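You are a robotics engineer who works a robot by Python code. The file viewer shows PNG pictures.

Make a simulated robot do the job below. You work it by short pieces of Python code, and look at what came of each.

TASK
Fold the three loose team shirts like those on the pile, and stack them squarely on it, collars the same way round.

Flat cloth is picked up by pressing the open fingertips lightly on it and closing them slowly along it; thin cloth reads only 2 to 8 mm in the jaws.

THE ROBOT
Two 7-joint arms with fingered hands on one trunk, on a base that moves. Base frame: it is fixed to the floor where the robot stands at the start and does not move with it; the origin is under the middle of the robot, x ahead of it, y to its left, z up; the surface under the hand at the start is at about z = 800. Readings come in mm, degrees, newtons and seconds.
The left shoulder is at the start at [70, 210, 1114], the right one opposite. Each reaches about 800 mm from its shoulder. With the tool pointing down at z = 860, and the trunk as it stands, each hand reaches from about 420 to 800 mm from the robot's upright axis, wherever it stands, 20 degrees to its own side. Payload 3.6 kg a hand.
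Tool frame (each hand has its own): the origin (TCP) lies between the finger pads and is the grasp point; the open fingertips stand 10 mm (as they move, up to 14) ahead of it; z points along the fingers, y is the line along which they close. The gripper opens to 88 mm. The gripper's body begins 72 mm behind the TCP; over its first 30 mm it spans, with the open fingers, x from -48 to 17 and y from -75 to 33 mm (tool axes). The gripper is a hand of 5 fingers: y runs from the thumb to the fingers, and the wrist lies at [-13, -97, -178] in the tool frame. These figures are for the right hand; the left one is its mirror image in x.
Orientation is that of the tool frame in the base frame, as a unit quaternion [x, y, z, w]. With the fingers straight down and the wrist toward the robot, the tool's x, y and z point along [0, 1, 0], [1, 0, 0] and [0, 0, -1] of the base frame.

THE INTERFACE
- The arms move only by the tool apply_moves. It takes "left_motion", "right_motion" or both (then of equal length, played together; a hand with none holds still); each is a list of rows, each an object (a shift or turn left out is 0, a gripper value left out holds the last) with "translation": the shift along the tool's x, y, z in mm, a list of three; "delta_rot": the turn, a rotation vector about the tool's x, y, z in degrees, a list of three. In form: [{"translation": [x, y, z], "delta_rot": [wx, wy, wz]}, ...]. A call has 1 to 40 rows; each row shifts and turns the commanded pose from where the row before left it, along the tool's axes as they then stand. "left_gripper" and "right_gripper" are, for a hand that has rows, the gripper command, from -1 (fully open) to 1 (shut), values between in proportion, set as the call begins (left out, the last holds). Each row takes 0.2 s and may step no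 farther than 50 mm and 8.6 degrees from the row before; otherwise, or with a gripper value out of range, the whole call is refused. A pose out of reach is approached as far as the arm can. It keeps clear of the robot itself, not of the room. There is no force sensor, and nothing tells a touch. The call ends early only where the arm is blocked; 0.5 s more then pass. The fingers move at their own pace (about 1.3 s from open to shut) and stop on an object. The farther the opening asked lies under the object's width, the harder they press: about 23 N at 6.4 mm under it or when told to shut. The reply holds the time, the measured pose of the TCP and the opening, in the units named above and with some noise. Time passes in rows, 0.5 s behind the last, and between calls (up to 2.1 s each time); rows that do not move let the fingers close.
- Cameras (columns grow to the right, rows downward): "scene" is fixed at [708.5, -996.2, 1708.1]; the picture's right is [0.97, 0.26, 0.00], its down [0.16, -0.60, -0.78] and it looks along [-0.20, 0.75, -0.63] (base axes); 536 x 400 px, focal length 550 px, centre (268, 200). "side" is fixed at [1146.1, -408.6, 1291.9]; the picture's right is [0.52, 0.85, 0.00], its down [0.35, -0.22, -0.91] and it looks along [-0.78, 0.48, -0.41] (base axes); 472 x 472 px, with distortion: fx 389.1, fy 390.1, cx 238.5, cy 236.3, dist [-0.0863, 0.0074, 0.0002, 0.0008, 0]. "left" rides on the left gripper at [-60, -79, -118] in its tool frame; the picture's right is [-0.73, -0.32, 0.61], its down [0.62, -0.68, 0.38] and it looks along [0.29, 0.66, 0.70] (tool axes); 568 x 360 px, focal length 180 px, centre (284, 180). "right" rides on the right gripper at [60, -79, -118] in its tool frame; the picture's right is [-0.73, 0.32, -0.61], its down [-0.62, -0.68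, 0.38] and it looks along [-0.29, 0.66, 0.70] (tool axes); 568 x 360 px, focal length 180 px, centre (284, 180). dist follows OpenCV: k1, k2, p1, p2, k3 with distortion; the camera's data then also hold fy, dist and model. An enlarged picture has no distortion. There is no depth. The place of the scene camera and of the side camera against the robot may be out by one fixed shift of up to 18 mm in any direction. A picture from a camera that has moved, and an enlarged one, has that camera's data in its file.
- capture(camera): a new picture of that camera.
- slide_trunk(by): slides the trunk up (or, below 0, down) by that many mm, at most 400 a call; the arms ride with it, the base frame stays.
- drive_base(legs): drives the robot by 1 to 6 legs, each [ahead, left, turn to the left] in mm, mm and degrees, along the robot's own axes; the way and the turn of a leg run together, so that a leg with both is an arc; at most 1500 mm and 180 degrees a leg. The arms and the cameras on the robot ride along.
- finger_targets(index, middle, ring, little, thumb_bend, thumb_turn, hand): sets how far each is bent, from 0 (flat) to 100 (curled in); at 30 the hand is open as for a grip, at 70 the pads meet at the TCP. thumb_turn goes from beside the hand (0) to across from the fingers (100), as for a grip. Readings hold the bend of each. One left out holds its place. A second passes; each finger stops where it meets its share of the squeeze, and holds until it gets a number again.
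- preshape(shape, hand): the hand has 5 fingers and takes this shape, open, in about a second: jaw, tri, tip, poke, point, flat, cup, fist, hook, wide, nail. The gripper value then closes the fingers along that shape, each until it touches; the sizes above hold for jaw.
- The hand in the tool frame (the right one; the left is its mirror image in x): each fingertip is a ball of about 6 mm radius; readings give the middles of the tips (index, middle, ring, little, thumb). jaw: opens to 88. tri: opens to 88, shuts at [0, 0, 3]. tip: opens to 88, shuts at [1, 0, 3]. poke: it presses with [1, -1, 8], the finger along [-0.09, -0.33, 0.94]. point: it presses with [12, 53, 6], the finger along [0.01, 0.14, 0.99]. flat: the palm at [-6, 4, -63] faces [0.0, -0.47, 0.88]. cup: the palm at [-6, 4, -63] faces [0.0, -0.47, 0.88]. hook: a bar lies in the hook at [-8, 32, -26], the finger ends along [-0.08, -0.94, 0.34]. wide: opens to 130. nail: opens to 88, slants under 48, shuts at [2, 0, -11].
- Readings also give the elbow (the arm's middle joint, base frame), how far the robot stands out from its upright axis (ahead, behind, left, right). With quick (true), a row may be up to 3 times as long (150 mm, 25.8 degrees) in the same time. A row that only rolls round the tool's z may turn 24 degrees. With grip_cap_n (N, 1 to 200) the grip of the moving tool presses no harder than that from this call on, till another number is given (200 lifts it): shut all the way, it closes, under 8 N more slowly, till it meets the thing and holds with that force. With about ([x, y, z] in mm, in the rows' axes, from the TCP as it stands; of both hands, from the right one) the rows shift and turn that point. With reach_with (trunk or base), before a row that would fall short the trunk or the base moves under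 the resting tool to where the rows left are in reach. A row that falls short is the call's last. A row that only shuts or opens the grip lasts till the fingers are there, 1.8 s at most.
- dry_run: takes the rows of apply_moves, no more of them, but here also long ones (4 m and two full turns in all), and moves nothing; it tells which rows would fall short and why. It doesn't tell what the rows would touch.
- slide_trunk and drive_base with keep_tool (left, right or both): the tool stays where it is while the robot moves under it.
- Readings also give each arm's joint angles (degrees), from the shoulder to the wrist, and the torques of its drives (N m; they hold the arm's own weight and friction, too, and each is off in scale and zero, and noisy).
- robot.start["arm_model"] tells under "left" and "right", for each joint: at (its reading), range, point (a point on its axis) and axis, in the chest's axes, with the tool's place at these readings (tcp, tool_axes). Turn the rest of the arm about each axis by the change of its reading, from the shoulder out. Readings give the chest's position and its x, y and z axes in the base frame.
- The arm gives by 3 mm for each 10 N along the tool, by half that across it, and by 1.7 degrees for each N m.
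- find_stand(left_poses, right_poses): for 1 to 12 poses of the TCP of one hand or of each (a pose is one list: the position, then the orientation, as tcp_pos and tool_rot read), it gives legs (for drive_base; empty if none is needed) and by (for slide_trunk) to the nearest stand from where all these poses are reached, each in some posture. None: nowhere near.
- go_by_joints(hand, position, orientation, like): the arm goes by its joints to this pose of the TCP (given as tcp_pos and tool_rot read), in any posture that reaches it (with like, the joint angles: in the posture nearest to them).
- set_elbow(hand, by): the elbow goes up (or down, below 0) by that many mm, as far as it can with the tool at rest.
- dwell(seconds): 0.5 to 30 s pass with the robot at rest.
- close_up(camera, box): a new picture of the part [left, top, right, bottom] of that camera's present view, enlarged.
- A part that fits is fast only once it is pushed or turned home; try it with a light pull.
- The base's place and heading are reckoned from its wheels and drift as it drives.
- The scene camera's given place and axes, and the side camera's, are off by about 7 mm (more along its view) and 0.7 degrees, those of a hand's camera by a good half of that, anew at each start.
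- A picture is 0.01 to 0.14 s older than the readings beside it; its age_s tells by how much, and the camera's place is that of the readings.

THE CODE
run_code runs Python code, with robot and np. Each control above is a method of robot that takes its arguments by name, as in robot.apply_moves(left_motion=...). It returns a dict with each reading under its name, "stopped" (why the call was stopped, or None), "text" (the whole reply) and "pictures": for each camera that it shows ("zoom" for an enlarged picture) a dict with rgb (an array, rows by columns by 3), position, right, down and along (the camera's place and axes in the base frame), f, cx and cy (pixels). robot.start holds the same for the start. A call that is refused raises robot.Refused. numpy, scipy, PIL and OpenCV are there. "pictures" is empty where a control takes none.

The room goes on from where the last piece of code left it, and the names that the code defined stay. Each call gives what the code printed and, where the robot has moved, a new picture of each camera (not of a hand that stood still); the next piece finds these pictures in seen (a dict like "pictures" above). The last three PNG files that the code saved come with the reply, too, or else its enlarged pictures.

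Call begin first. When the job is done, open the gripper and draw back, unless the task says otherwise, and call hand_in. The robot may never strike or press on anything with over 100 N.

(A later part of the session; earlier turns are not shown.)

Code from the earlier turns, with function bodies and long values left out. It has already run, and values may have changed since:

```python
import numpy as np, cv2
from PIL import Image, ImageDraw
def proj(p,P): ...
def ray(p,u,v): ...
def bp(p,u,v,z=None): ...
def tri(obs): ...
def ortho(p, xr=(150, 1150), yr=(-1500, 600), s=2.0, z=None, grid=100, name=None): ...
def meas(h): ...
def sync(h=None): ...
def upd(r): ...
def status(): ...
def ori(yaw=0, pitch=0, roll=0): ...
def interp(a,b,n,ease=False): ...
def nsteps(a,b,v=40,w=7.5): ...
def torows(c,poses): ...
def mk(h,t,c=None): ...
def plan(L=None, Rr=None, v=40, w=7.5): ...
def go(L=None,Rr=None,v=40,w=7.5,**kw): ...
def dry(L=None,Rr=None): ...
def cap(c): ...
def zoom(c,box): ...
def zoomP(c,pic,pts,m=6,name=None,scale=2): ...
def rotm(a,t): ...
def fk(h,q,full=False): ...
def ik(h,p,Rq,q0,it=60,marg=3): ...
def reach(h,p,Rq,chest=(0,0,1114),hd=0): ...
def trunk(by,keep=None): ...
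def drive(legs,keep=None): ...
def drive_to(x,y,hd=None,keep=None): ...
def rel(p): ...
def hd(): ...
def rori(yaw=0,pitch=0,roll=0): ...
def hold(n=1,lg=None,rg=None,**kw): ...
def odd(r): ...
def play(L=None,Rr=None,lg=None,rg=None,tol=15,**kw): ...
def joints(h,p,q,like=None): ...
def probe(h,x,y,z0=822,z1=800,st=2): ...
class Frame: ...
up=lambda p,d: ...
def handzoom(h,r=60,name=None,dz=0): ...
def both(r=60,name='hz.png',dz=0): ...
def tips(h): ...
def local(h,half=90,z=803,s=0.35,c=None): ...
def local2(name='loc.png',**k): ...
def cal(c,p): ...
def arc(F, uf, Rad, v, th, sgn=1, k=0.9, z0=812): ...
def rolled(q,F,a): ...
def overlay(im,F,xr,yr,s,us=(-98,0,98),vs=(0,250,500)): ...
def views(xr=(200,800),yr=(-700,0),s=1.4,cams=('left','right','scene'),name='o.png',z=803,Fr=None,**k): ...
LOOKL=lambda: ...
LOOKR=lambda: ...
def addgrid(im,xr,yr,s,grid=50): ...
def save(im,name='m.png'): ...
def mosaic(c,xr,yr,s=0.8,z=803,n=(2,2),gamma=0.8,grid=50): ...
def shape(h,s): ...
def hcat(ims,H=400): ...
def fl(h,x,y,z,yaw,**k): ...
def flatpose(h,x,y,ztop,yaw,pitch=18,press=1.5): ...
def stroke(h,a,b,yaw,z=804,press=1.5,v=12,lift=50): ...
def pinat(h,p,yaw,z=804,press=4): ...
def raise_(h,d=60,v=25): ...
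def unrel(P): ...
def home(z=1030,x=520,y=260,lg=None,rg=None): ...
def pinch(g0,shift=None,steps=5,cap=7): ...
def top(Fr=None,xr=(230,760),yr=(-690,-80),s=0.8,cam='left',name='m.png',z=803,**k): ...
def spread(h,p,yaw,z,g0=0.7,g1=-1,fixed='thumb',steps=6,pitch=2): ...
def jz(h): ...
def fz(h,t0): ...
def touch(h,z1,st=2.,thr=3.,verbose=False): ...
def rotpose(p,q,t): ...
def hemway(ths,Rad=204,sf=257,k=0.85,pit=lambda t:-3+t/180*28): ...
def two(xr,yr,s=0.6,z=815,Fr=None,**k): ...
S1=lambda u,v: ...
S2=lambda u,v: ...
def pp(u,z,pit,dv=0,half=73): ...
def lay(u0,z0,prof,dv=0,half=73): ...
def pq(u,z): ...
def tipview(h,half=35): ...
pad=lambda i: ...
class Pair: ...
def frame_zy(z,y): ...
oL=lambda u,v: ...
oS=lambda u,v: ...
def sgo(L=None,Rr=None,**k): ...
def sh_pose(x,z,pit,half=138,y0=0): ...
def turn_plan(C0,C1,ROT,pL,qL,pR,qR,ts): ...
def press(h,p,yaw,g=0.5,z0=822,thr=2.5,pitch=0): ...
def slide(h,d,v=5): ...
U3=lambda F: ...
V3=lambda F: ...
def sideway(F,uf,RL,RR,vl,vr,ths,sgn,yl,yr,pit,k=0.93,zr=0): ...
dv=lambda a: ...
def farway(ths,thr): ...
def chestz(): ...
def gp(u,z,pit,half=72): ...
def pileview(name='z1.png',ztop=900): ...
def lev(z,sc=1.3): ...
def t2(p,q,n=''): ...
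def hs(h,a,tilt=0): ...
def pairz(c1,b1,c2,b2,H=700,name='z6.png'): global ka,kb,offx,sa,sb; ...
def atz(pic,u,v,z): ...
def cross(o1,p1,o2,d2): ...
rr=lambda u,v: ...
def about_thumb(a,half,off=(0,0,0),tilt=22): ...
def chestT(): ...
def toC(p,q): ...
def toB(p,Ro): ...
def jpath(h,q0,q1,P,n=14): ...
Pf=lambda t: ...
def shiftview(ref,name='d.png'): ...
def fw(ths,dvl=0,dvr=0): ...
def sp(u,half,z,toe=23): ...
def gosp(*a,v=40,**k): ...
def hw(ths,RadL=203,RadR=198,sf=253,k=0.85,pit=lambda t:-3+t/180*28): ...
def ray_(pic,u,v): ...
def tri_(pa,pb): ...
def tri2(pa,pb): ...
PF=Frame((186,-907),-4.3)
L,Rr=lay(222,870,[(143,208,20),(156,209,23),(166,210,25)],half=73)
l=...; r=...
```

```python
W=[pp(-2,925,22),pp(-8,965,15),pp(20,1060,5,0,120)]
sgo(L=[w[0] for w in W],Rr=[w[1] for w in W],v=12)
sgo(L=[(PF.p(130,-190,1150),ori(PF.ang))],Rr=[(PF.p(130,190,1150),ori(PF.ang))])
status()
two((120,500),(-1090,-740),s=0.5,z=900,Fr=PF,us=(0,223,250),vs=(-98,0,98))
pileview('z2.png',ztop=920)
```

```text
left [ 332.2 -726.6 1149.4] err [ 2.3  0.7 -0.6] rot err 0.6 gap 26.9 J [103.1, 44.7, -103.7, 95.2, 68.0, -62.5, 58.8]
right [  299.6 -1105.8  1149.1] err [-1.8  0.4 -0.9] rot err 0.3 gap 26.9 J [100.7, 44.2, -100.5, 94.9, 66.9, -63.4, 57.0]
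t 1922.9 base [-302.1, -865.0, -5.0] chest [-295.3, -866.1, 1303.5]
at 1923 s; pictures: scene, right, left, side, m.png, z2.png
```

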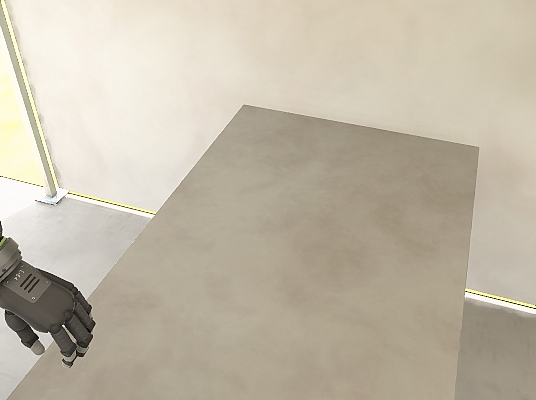

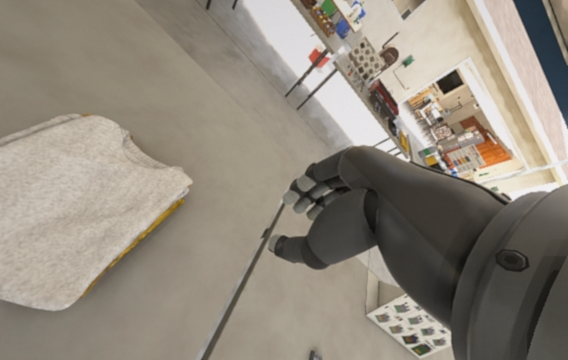

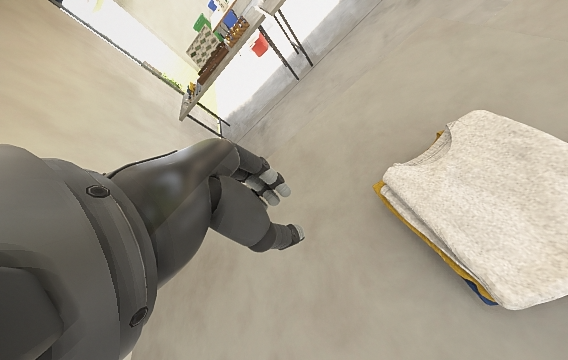

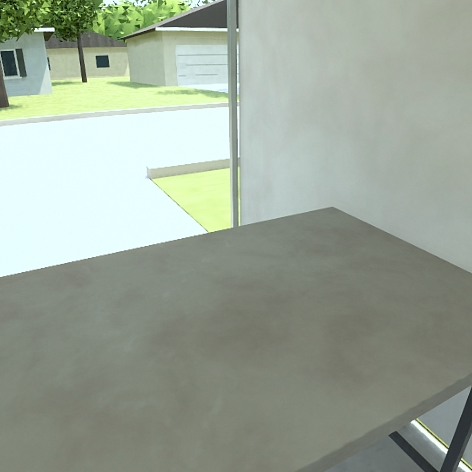

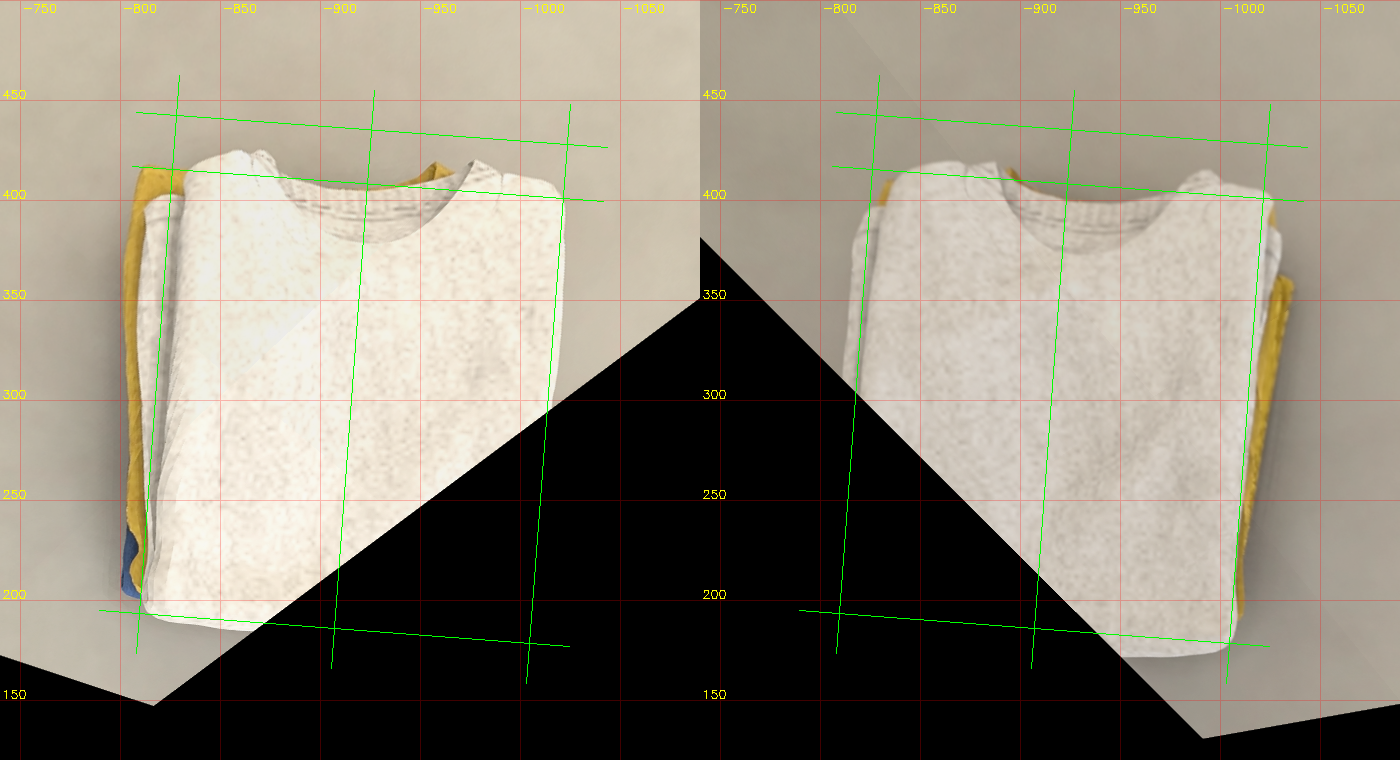

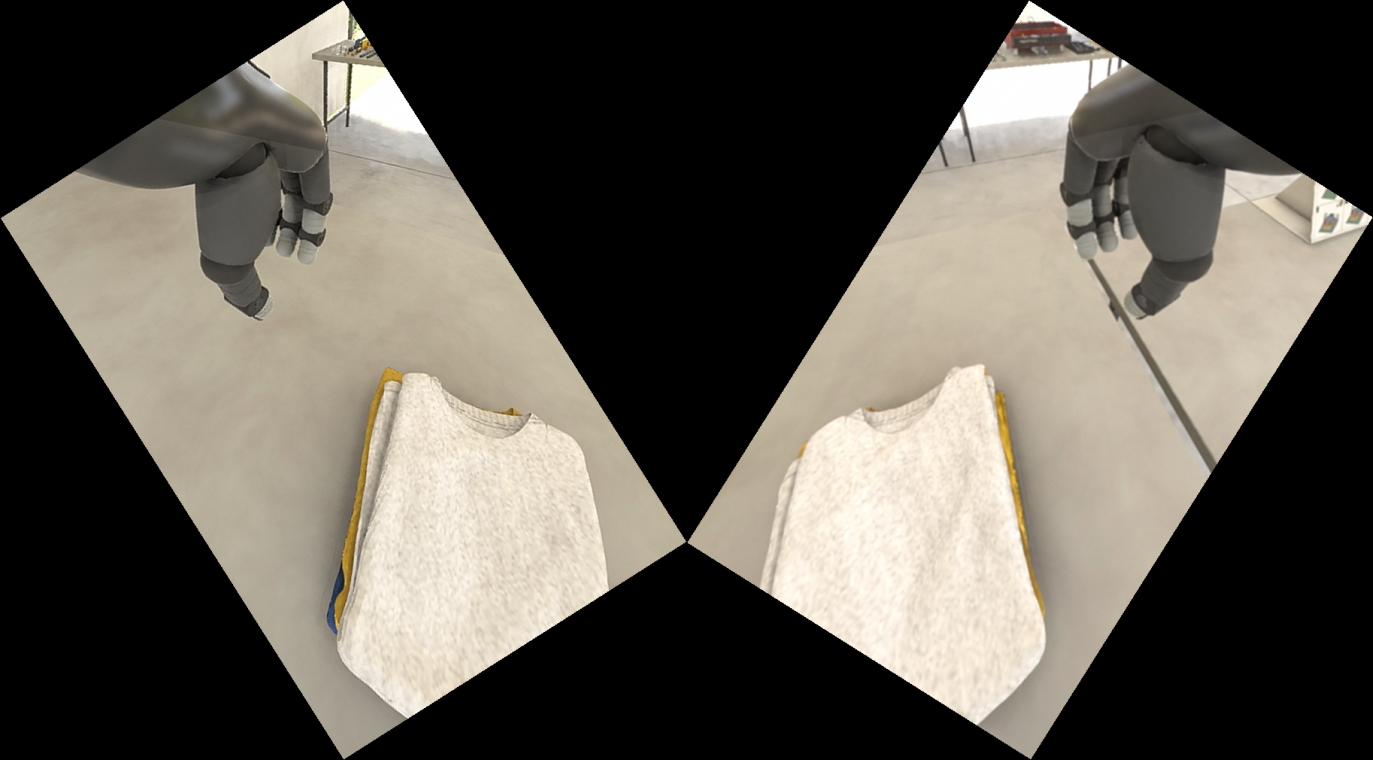

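```python
trunk(1200-chestz())
drive([[-90,0,0]])
sgo(L=[(PF.p(-20,-230,1020),ori(PF.ang)),(PF.p(-110,-110,900),ori(PF.ang,25))],Rr=[(PF.p(-20,200,1020),ori(PF.ang)),(PF.p(-110,110,900),ori(PF.ang,25))])
status()
pileview('z2.png',ztop=920)
```

```text
Traceback (most recent call last):
  File "code304", line 3, in <module>
    sgo(L=[(PF.p(-20,-230,1020),ori(PF.ang)),(PF.p(-110,-110,900),ori(PF.ang,25))],Rr=[(PF.p(-20,200,1020),ori(PF.ang)),(PF.p(-110,110,900),ori(PF.ang,25))])
    ~~~^^^^^^^^^^^^^^^^^^^^^^^^^^^^^^^^^^^^^^^^^^^^^^^^^^^^^^^^^^^^^^^^^^^^^^^^^^^^^^^^^^^^^^^^^^^^^^^^^^^^^^^^^^^^^^^^^^^^^^^^^^^^^^^^^^^^^^^^^^^^^^^^^^^^^^
  File "code114", line 6, in sgo
    if not t.startswith('every'): raise RuntimeError('DRY: '+t.split('fingertips')[0][:500])
                                  ^^^^^^^^^^^^^^^^^^^^^^^^^^^^^^^^^^^^^^^^^^^^^^^^^^^^^^^^^^
RuntimeError: DRY: left hand would fall short: row 3 (row 3: joint 3, 6 at its end (1 is at the shoulder); short by 13.0 mm and 3.0 degrees; another posture of the arm reaches the last pose; with reach_with the robot looks for a place from which the rows are in reach)
left
at 1927 s; pictures: scene, right, left, side
```

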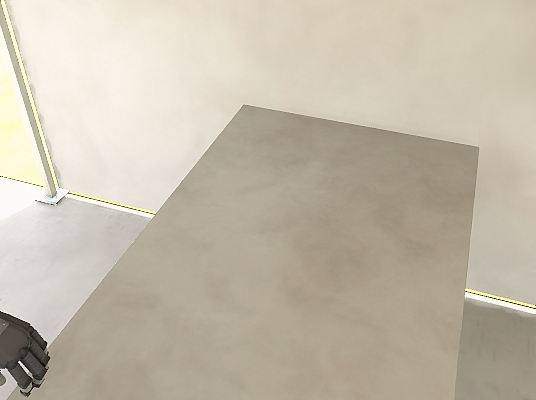

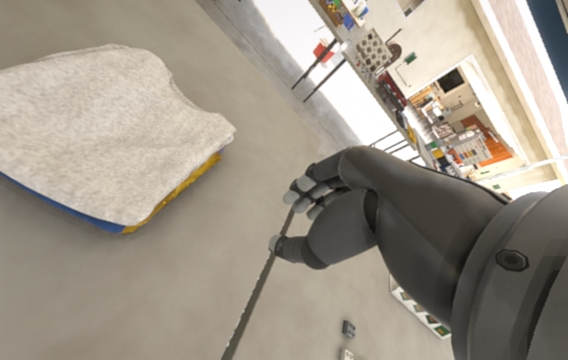

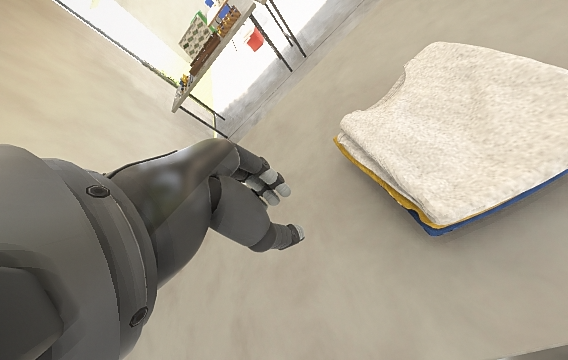

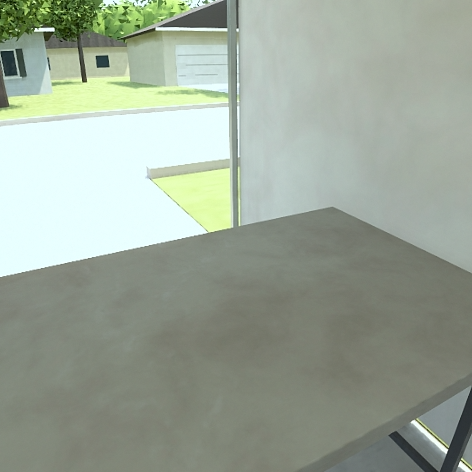

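```python
sgo(L=[(PF.p(-20,-200,1000),ori(PF.ang)),(PF.p(-75,-140,960),ori(PF.ang,5)),(PF.p(-75,-130,860),ori(PF.ang,12))],Rr=[(PF.p(-20,180,1000),ori(PF.ang)),(PF.p(-75,140,960),ori(PF.ang,5)),(PF.p(-75,130,860),ori(PF.ang,12))],v=25)
status()
pileview('z3.png',ztop=920)
```

```text
left [ 119.7 -770.5  861.8] err [-1.3  1.2  1.8] rot err 0.4 gap 27.1 J [79.0, 43.2, -114.6, 119.0, 12.6, -70.4, 104.6]
right [  101.9 -1032.4   858.4] err [ 0.4 -1.4 -1.6] rot err 0.3 gap 26.9 J [76.6, 43.6, -111.7, 117.6, 12.3, -68.6, 101.0]
t 1930.4 base [-392.3, -854.7, -5.4] chest [-387.0, -857.7, 1198.4]
at 1930 s; pictures: scene, right, left, side, z3.png
```

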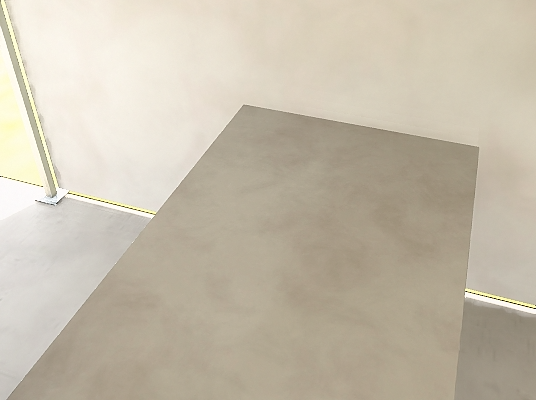

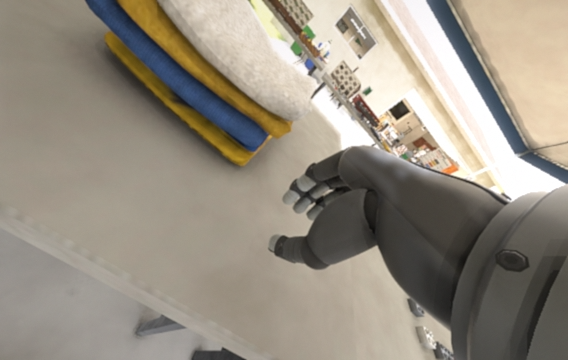

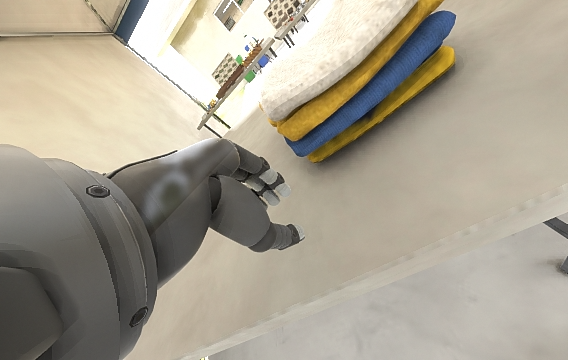

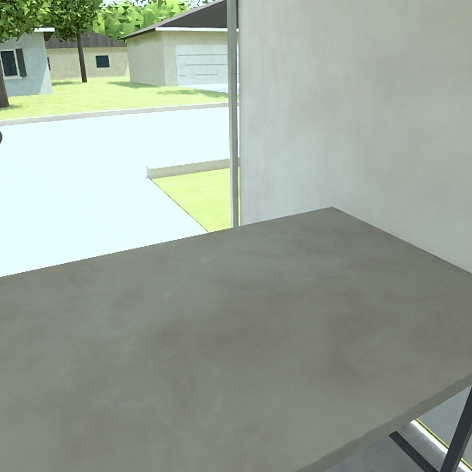

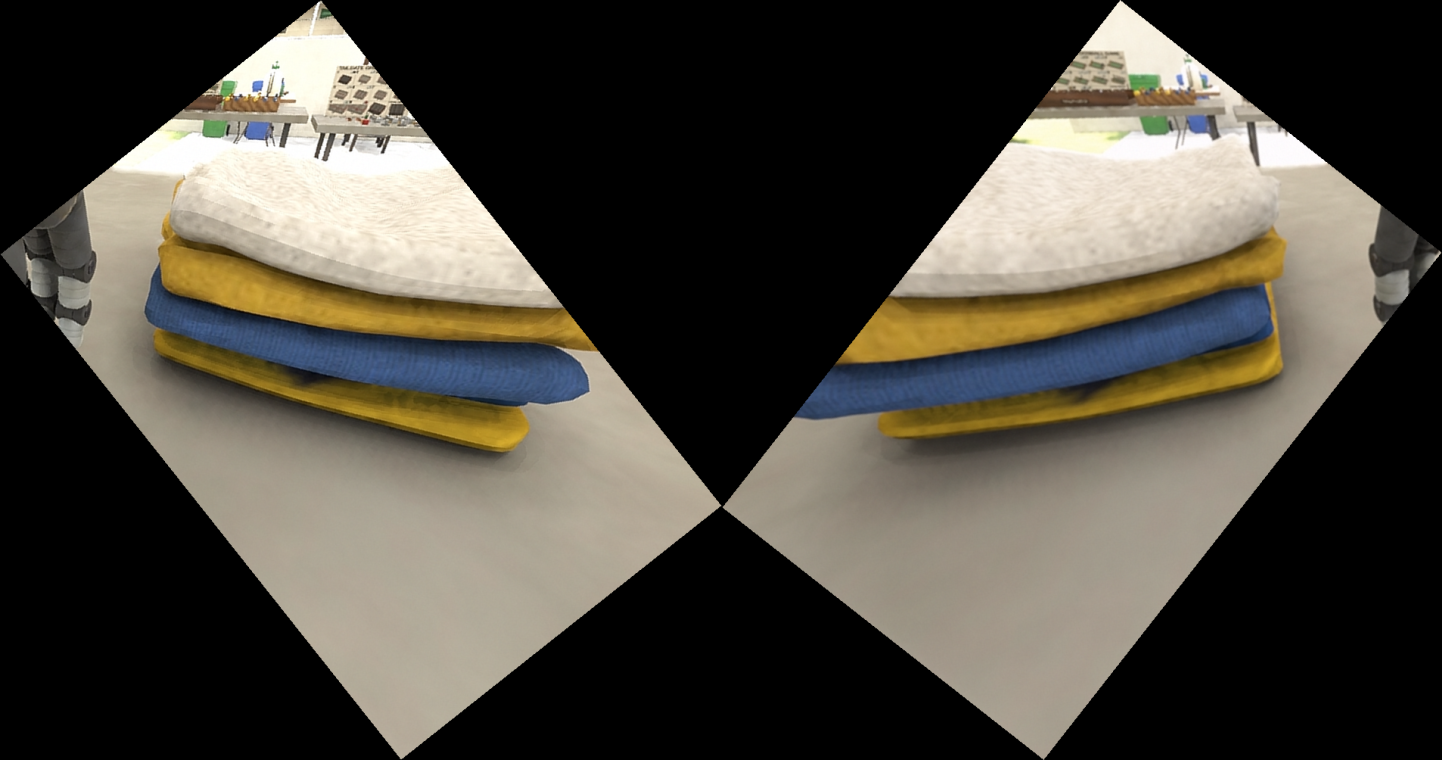

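```python
pl_=cap('left'); pr_=cap('right')
save(np.hstack([cv2.resize(pl_['rgb'][0:200,230:480],None,fx=3.5,fy=3.5,interpolation=cv2.INTER_CUBIC),cv2.resize(pr_['rgb'][0:200,80:330],None,fx=3.5,fy=3.5,interpolation=cv2.INTER_CUBIC)]),'z4.png')
def onz(h,pic,p,z):
    o,d=ray_(cal(h,pic),*p); q=o+d*(z-o[2])/d[2]; return np.round(PF.uv(q))
print('orig bottom L',onz('left',pl_,(316,163),802),onz('right',pr_,(105,40),802))
print('orig bottom R',onz('left',pl_,(455,64),802),onz('right',pr_,(240,166),802))
for n,pa,pb in (('origL',(314,162),(106,38)),('origR',(454,62),(241,165))):
    p,e=tri2(pa,pb); print(n,np.round(p),round(e,1),np.round(PF.uv(p)))
```

```text
orig bottom L [ 31. -99.] [  29. -106.]
orig bottom R [10. 80.] [ 7. 87.]
origL [ 216. -810.  811.] 1.9 [ 23. -99.]
origR [ 200. -997.  794.] 2.7 [21. 89.]
at 1930 s; pictures: z4.png
```

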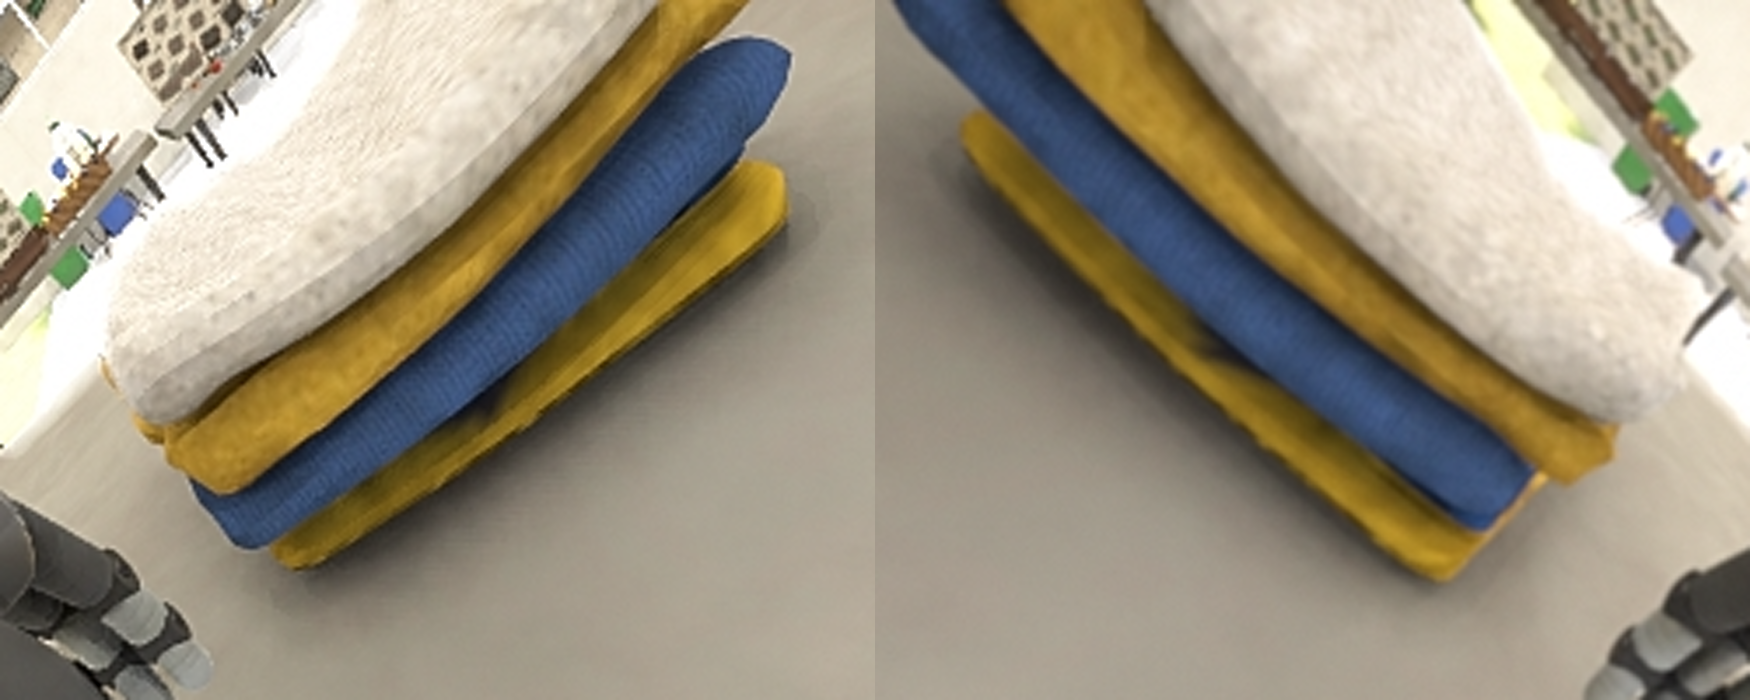

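```python
import os,glob
fs=sorted(glob.glob('*.png'),key=os.path.getmtime)
print(len(fs),os.getcwd())
print([f for f in fs if not f[0].isdigit()])
print(fs[:60])
```

```text
28 /workdir/runs/start0
['o_scene.png', 'o_side.png', 'o_right.png', 'o2.png', 'o3.png', 'h2.png', 'h1.png', 'z.png', 'fx.png', 'z6.png', 'z7.png', 'z8.png', 'z9.png', 'z10.png', 'z11.png', 'd.png', 'm1.png', 'o1.png', 'o.png', 'loc.png', 'loc1.png', 'z1.png', 'hz0.png', 'hz.png', 'm.png', 'z2.png', 'z3.png', 'z4.png']
['o_scene.png', 'o_side.png', 'o_right.png', 'o2.png', 'o3.png', 'h2.png', 'h1.png', 'z.png', 'fx.png', 'z6.png', 'z7.png', 'z8.png', 'z9.png', 'z10.png', 'z11.png', 'd.png', 'm1.png', 'o1.png', 'o.png', 'loc.png', 'loc1.png', 'z1.png', 'hz0.png', 'hz.png', 'm.png', 'z2.png', 'z3.png', 'z4.png']
at 1930 s; pictures: none, as the robot has not moved
```

```python
ims=[]
for f in fs[:16]:
    im=Image.open(f).convert('RGB'); im.thumbnail((460,300)); c=Image.new('RGB',(460,300)); c.paste(im,(0,0)); a=np.array(c); cv2.putText(a,f,(5,290),0,0.7,(255,0,0),2); ims.append(a)
save(np.vstack([np.hstack(ims[i:i+4]) for i in range(0,16,4)]),'sheet.png')
```

```text
at 1930 s; pictures: sheet.png
```

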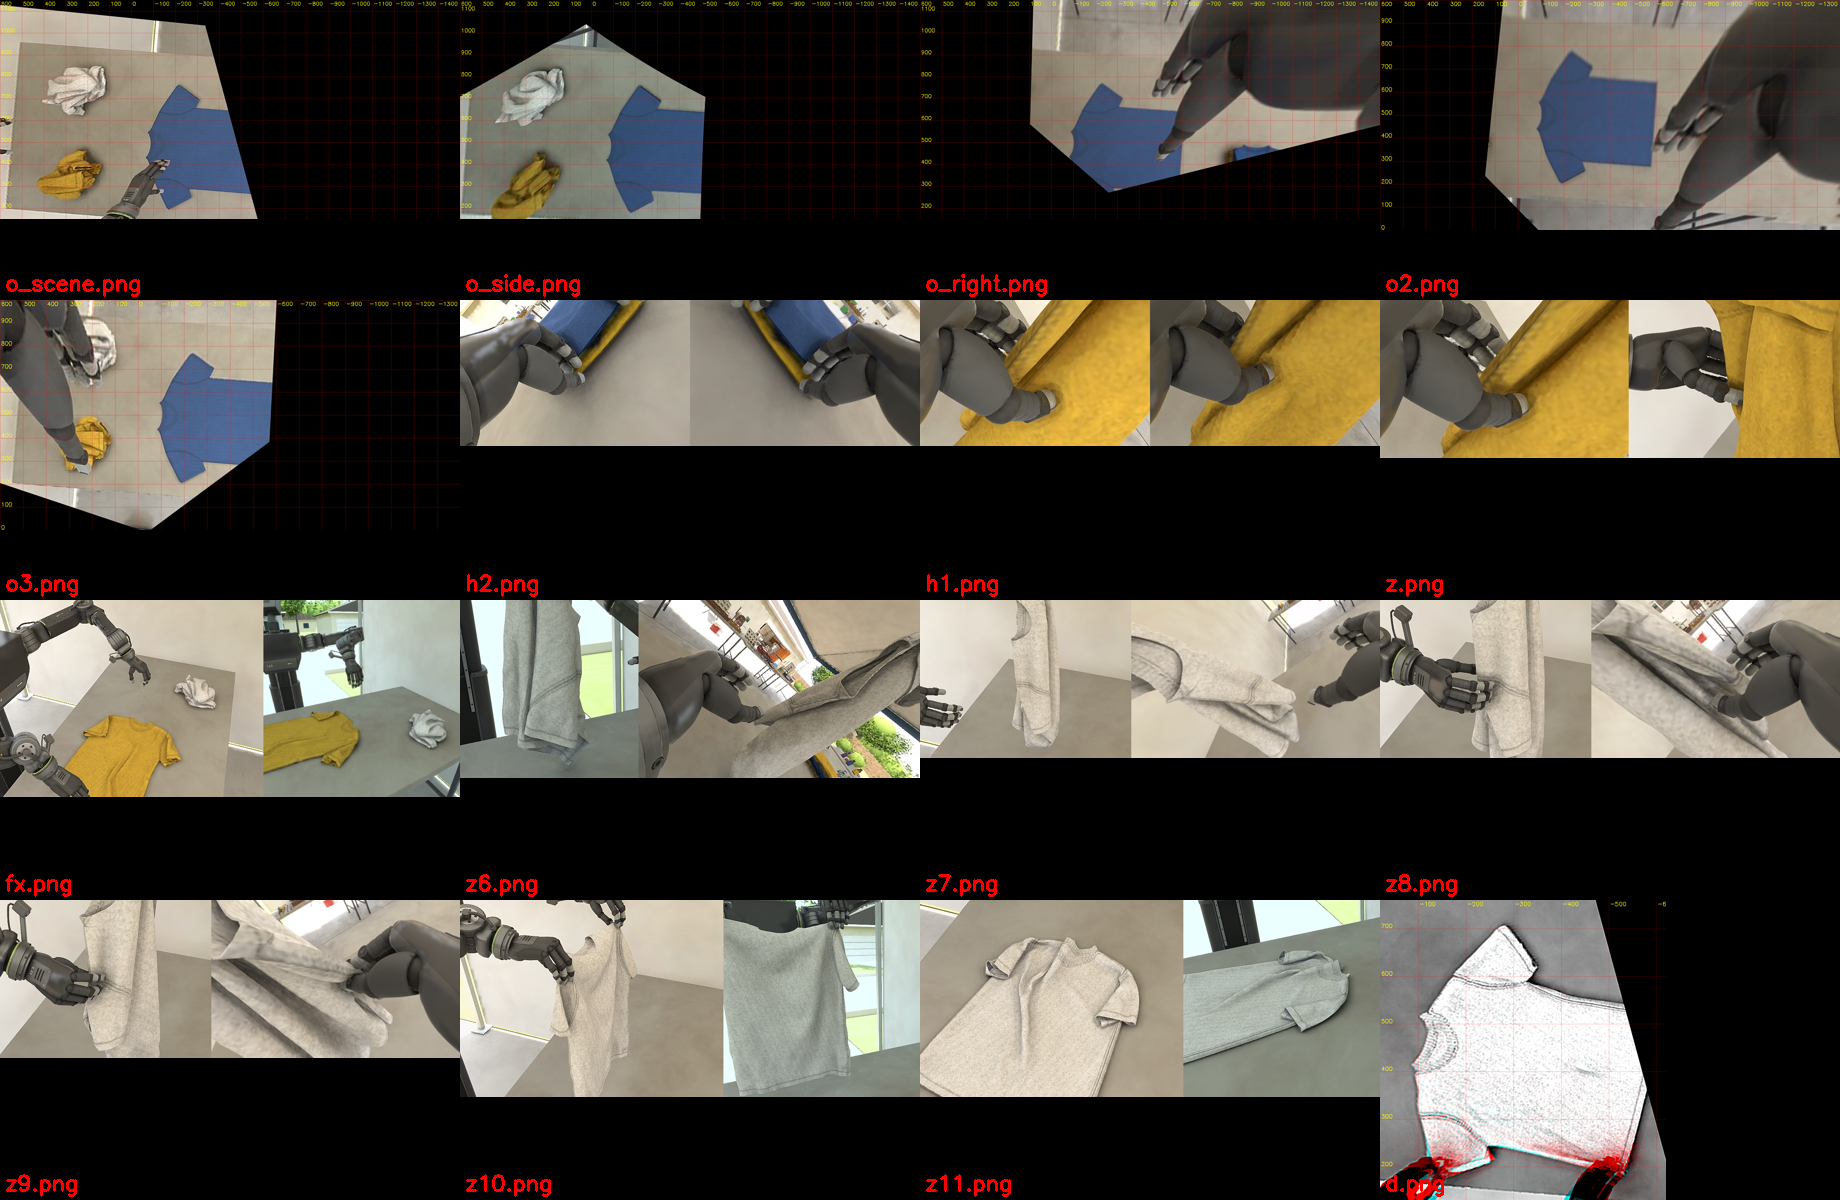

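View /workdir/runs/start0/o_right.png

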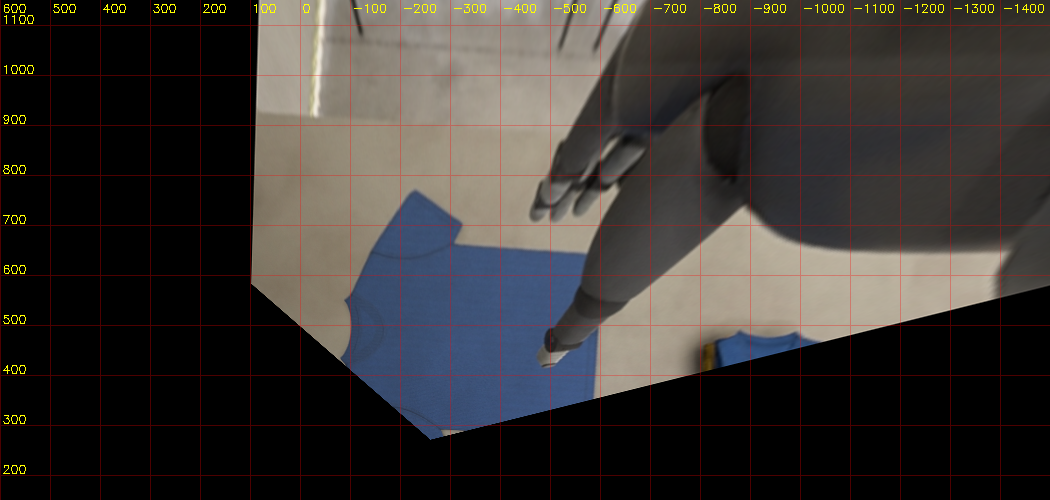

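```python
sgo(L=[(PF.p(-75,-150,980),ori(PF.ang,5)),(PF.p(-20,-260,1030),ori(PF.ang))],Rr=[(PF.p(-75,150,980),ori(PF.ang,5)),(PF.p(-20,200,1030),ori(PF.ang))],v=25)
drive([[170,130,0]])
status()
W=[(PF.p(130,-330,980),ori(PF.ang-40)),(PF.p(190,-260,850),ori(PF.ang-75,12))]
print(dry(W,None)['text'][:300])
```

```text
left [ 366.2 -535.  1029.7] err [0. 0. 0.] rot err 0.0 gap 27.1 J [102.4, 62.4, -104.6, 111.0, 63.0, -61.3, 58.0]
right [ 333.6 -993.4 1030.2] err [0. 0. 0.] rot err 0.0 gap 26.9 J [99.6, 52.8, -101.4, 109.7, 60.8, -65.3, 64.2]
t 1935.5 base [-204.1, -746.5, -5.4] chest [-204.7, -743.8, 1203.8]
every row is in reach
left fingertips at the last pose, as now bent (base frame): [[394.0, -682.0, 851.0], [408.0, -680.0, 852.0], [422.0, -677.0, 855.0], [434.0, -674.0, 865.0], [391.0, -642.0, 843.0]]
at 1935 s; pictures: scene, right, left, side
```

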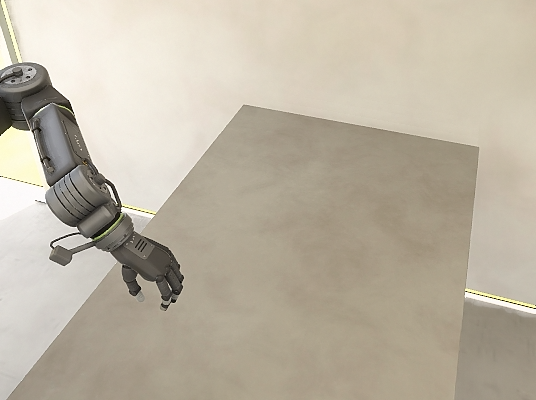

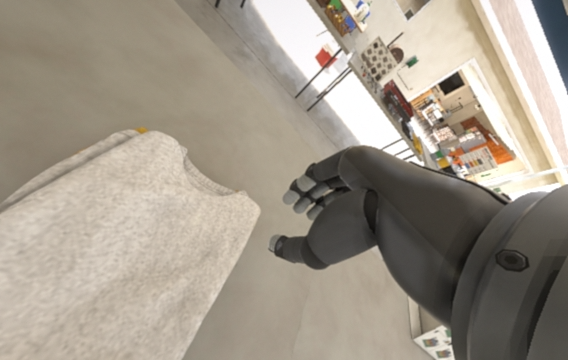

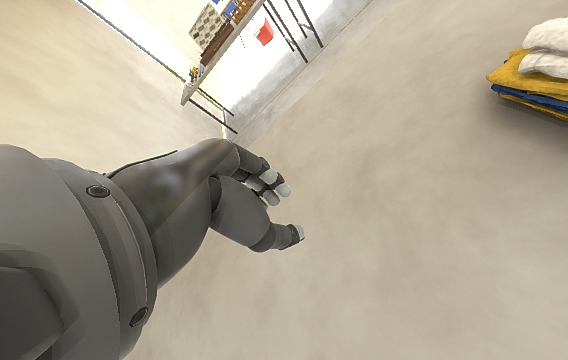

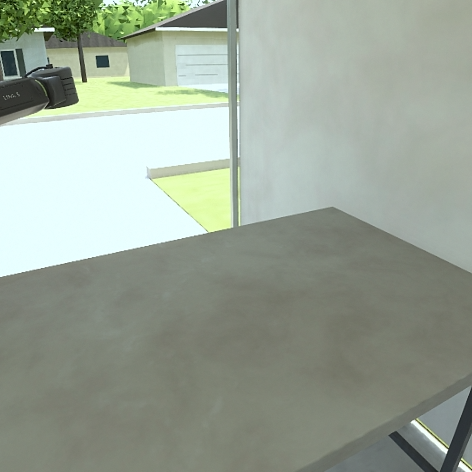

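```python
W=[(PF.p(170,-340,980),ori(PF.ang-40)),(PF.p(250,-270,850),ori(PF.ang-75,12))]
sgo(L=W,v=25)
def lookpile(h,name):
    pic=cap(h); pts=[PF.p(u,v,z) for u in (-20,270) for v in (-110,110) for z in (800,925)]
    z=zoomP(h,pic,pts,m=4); upv=np.array([0,0,1.]); ang=np.degrees(np.arctan2(upv@z['right'],-(upv@z['down'])))
    im=Image.fromarray(z['rgb']).resize((int(z['rgb'].shape[1]*2),int(z['rgb'].shape[0]*2)),Image.LANCZOS).rotate(ang,expand=True,resample=Image.BICUBIC); im.save(name)
lookpile('left','side1.png')
```

```text
at 1939 s; pictures: scene, left, side, side1.png
```

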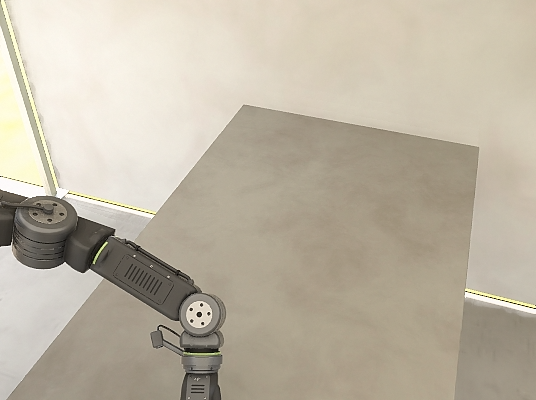

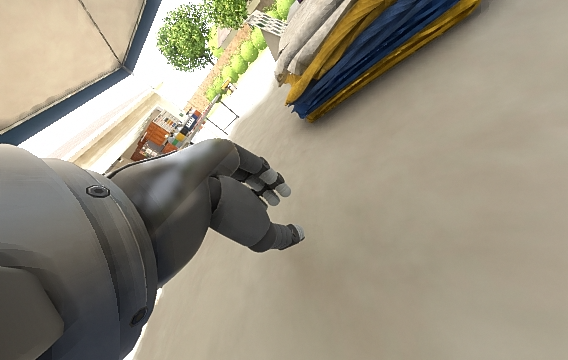

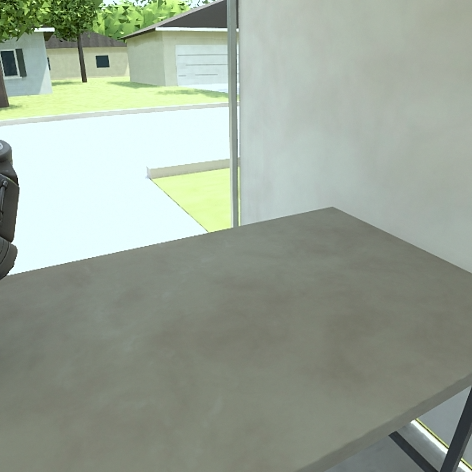

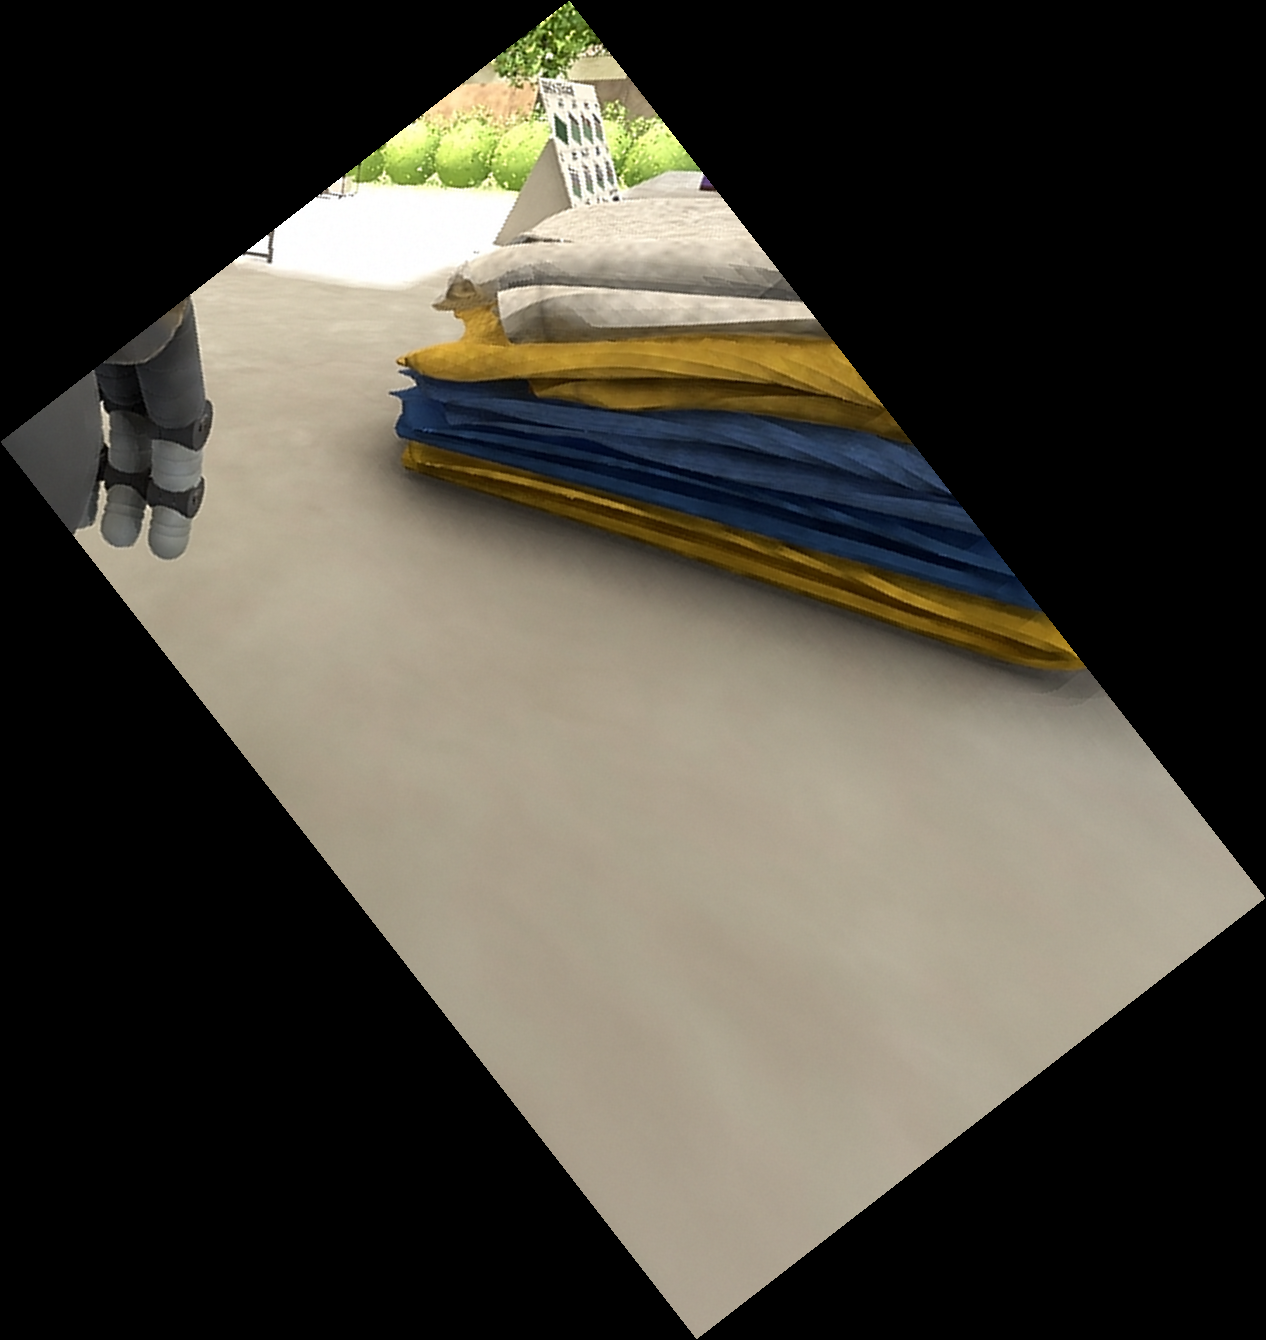

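```python
sgo(L=[(PF.p(215,-270,870),ori(PF.ang-68,32))],v=20)
lookpile('left','side2.png')
S1=cal('left',cap('left'))
pts=[PF.p(u,v,z) for u in (-20,270) for v in (-110,110) for z in (800,925)]
Z1=zoomP('left',cap('left'),pts,m=4)
# rectify onto the vertical plane v=-100
def vplane(pic,v0,s=0.3):
    us=np.arange(290,-40,-s); zs=np.arange(935,785,-s); U,Z=np.meshgrid(us,zs)
    o=PF.p(0,v0,0); eu=PF.p(1,v0,0)-o
    X=o[None,None]+U[...,None]*eu+Z[...,None]*np.array([0,0,1.])
    D=X-np.array(pic['position']); a=D@np.array(pic['along'])
    mx=(pic['cx']+pic['f']*(D@np.array(pic['right']))/a).astype(np.float32); my=(pic['cy']+pic['f']*(D@np.array(pic['down']))/a).astype(np.float32)
    im=cv2.remap(np.ascontiguousarray(pic['rgb']),mx,my,cv2.INTER_CUBIC)
    for u in range(0,290,50):
        x=int((290-u)/s); cv2.line(im,(x,0),(x,im.shape[0]),(255,0,0),1); cv2.putText(im,str(u),(x+2,14),0,0.5,(255,255,0),1)
    for z in range(800,935,25):
        y=int((935-z)/s); cv2.line(im,(0,y),(25,y),(255,0,0),1); cv2.putText(im,str(z),(2,y-2),0,0.45,(255,255,0),1)
    return im
save(vplane(Z1,-100),'vp.png')
```

```text
at 1941 s; pictures: scene, left, side, side2.png, vp.png
```

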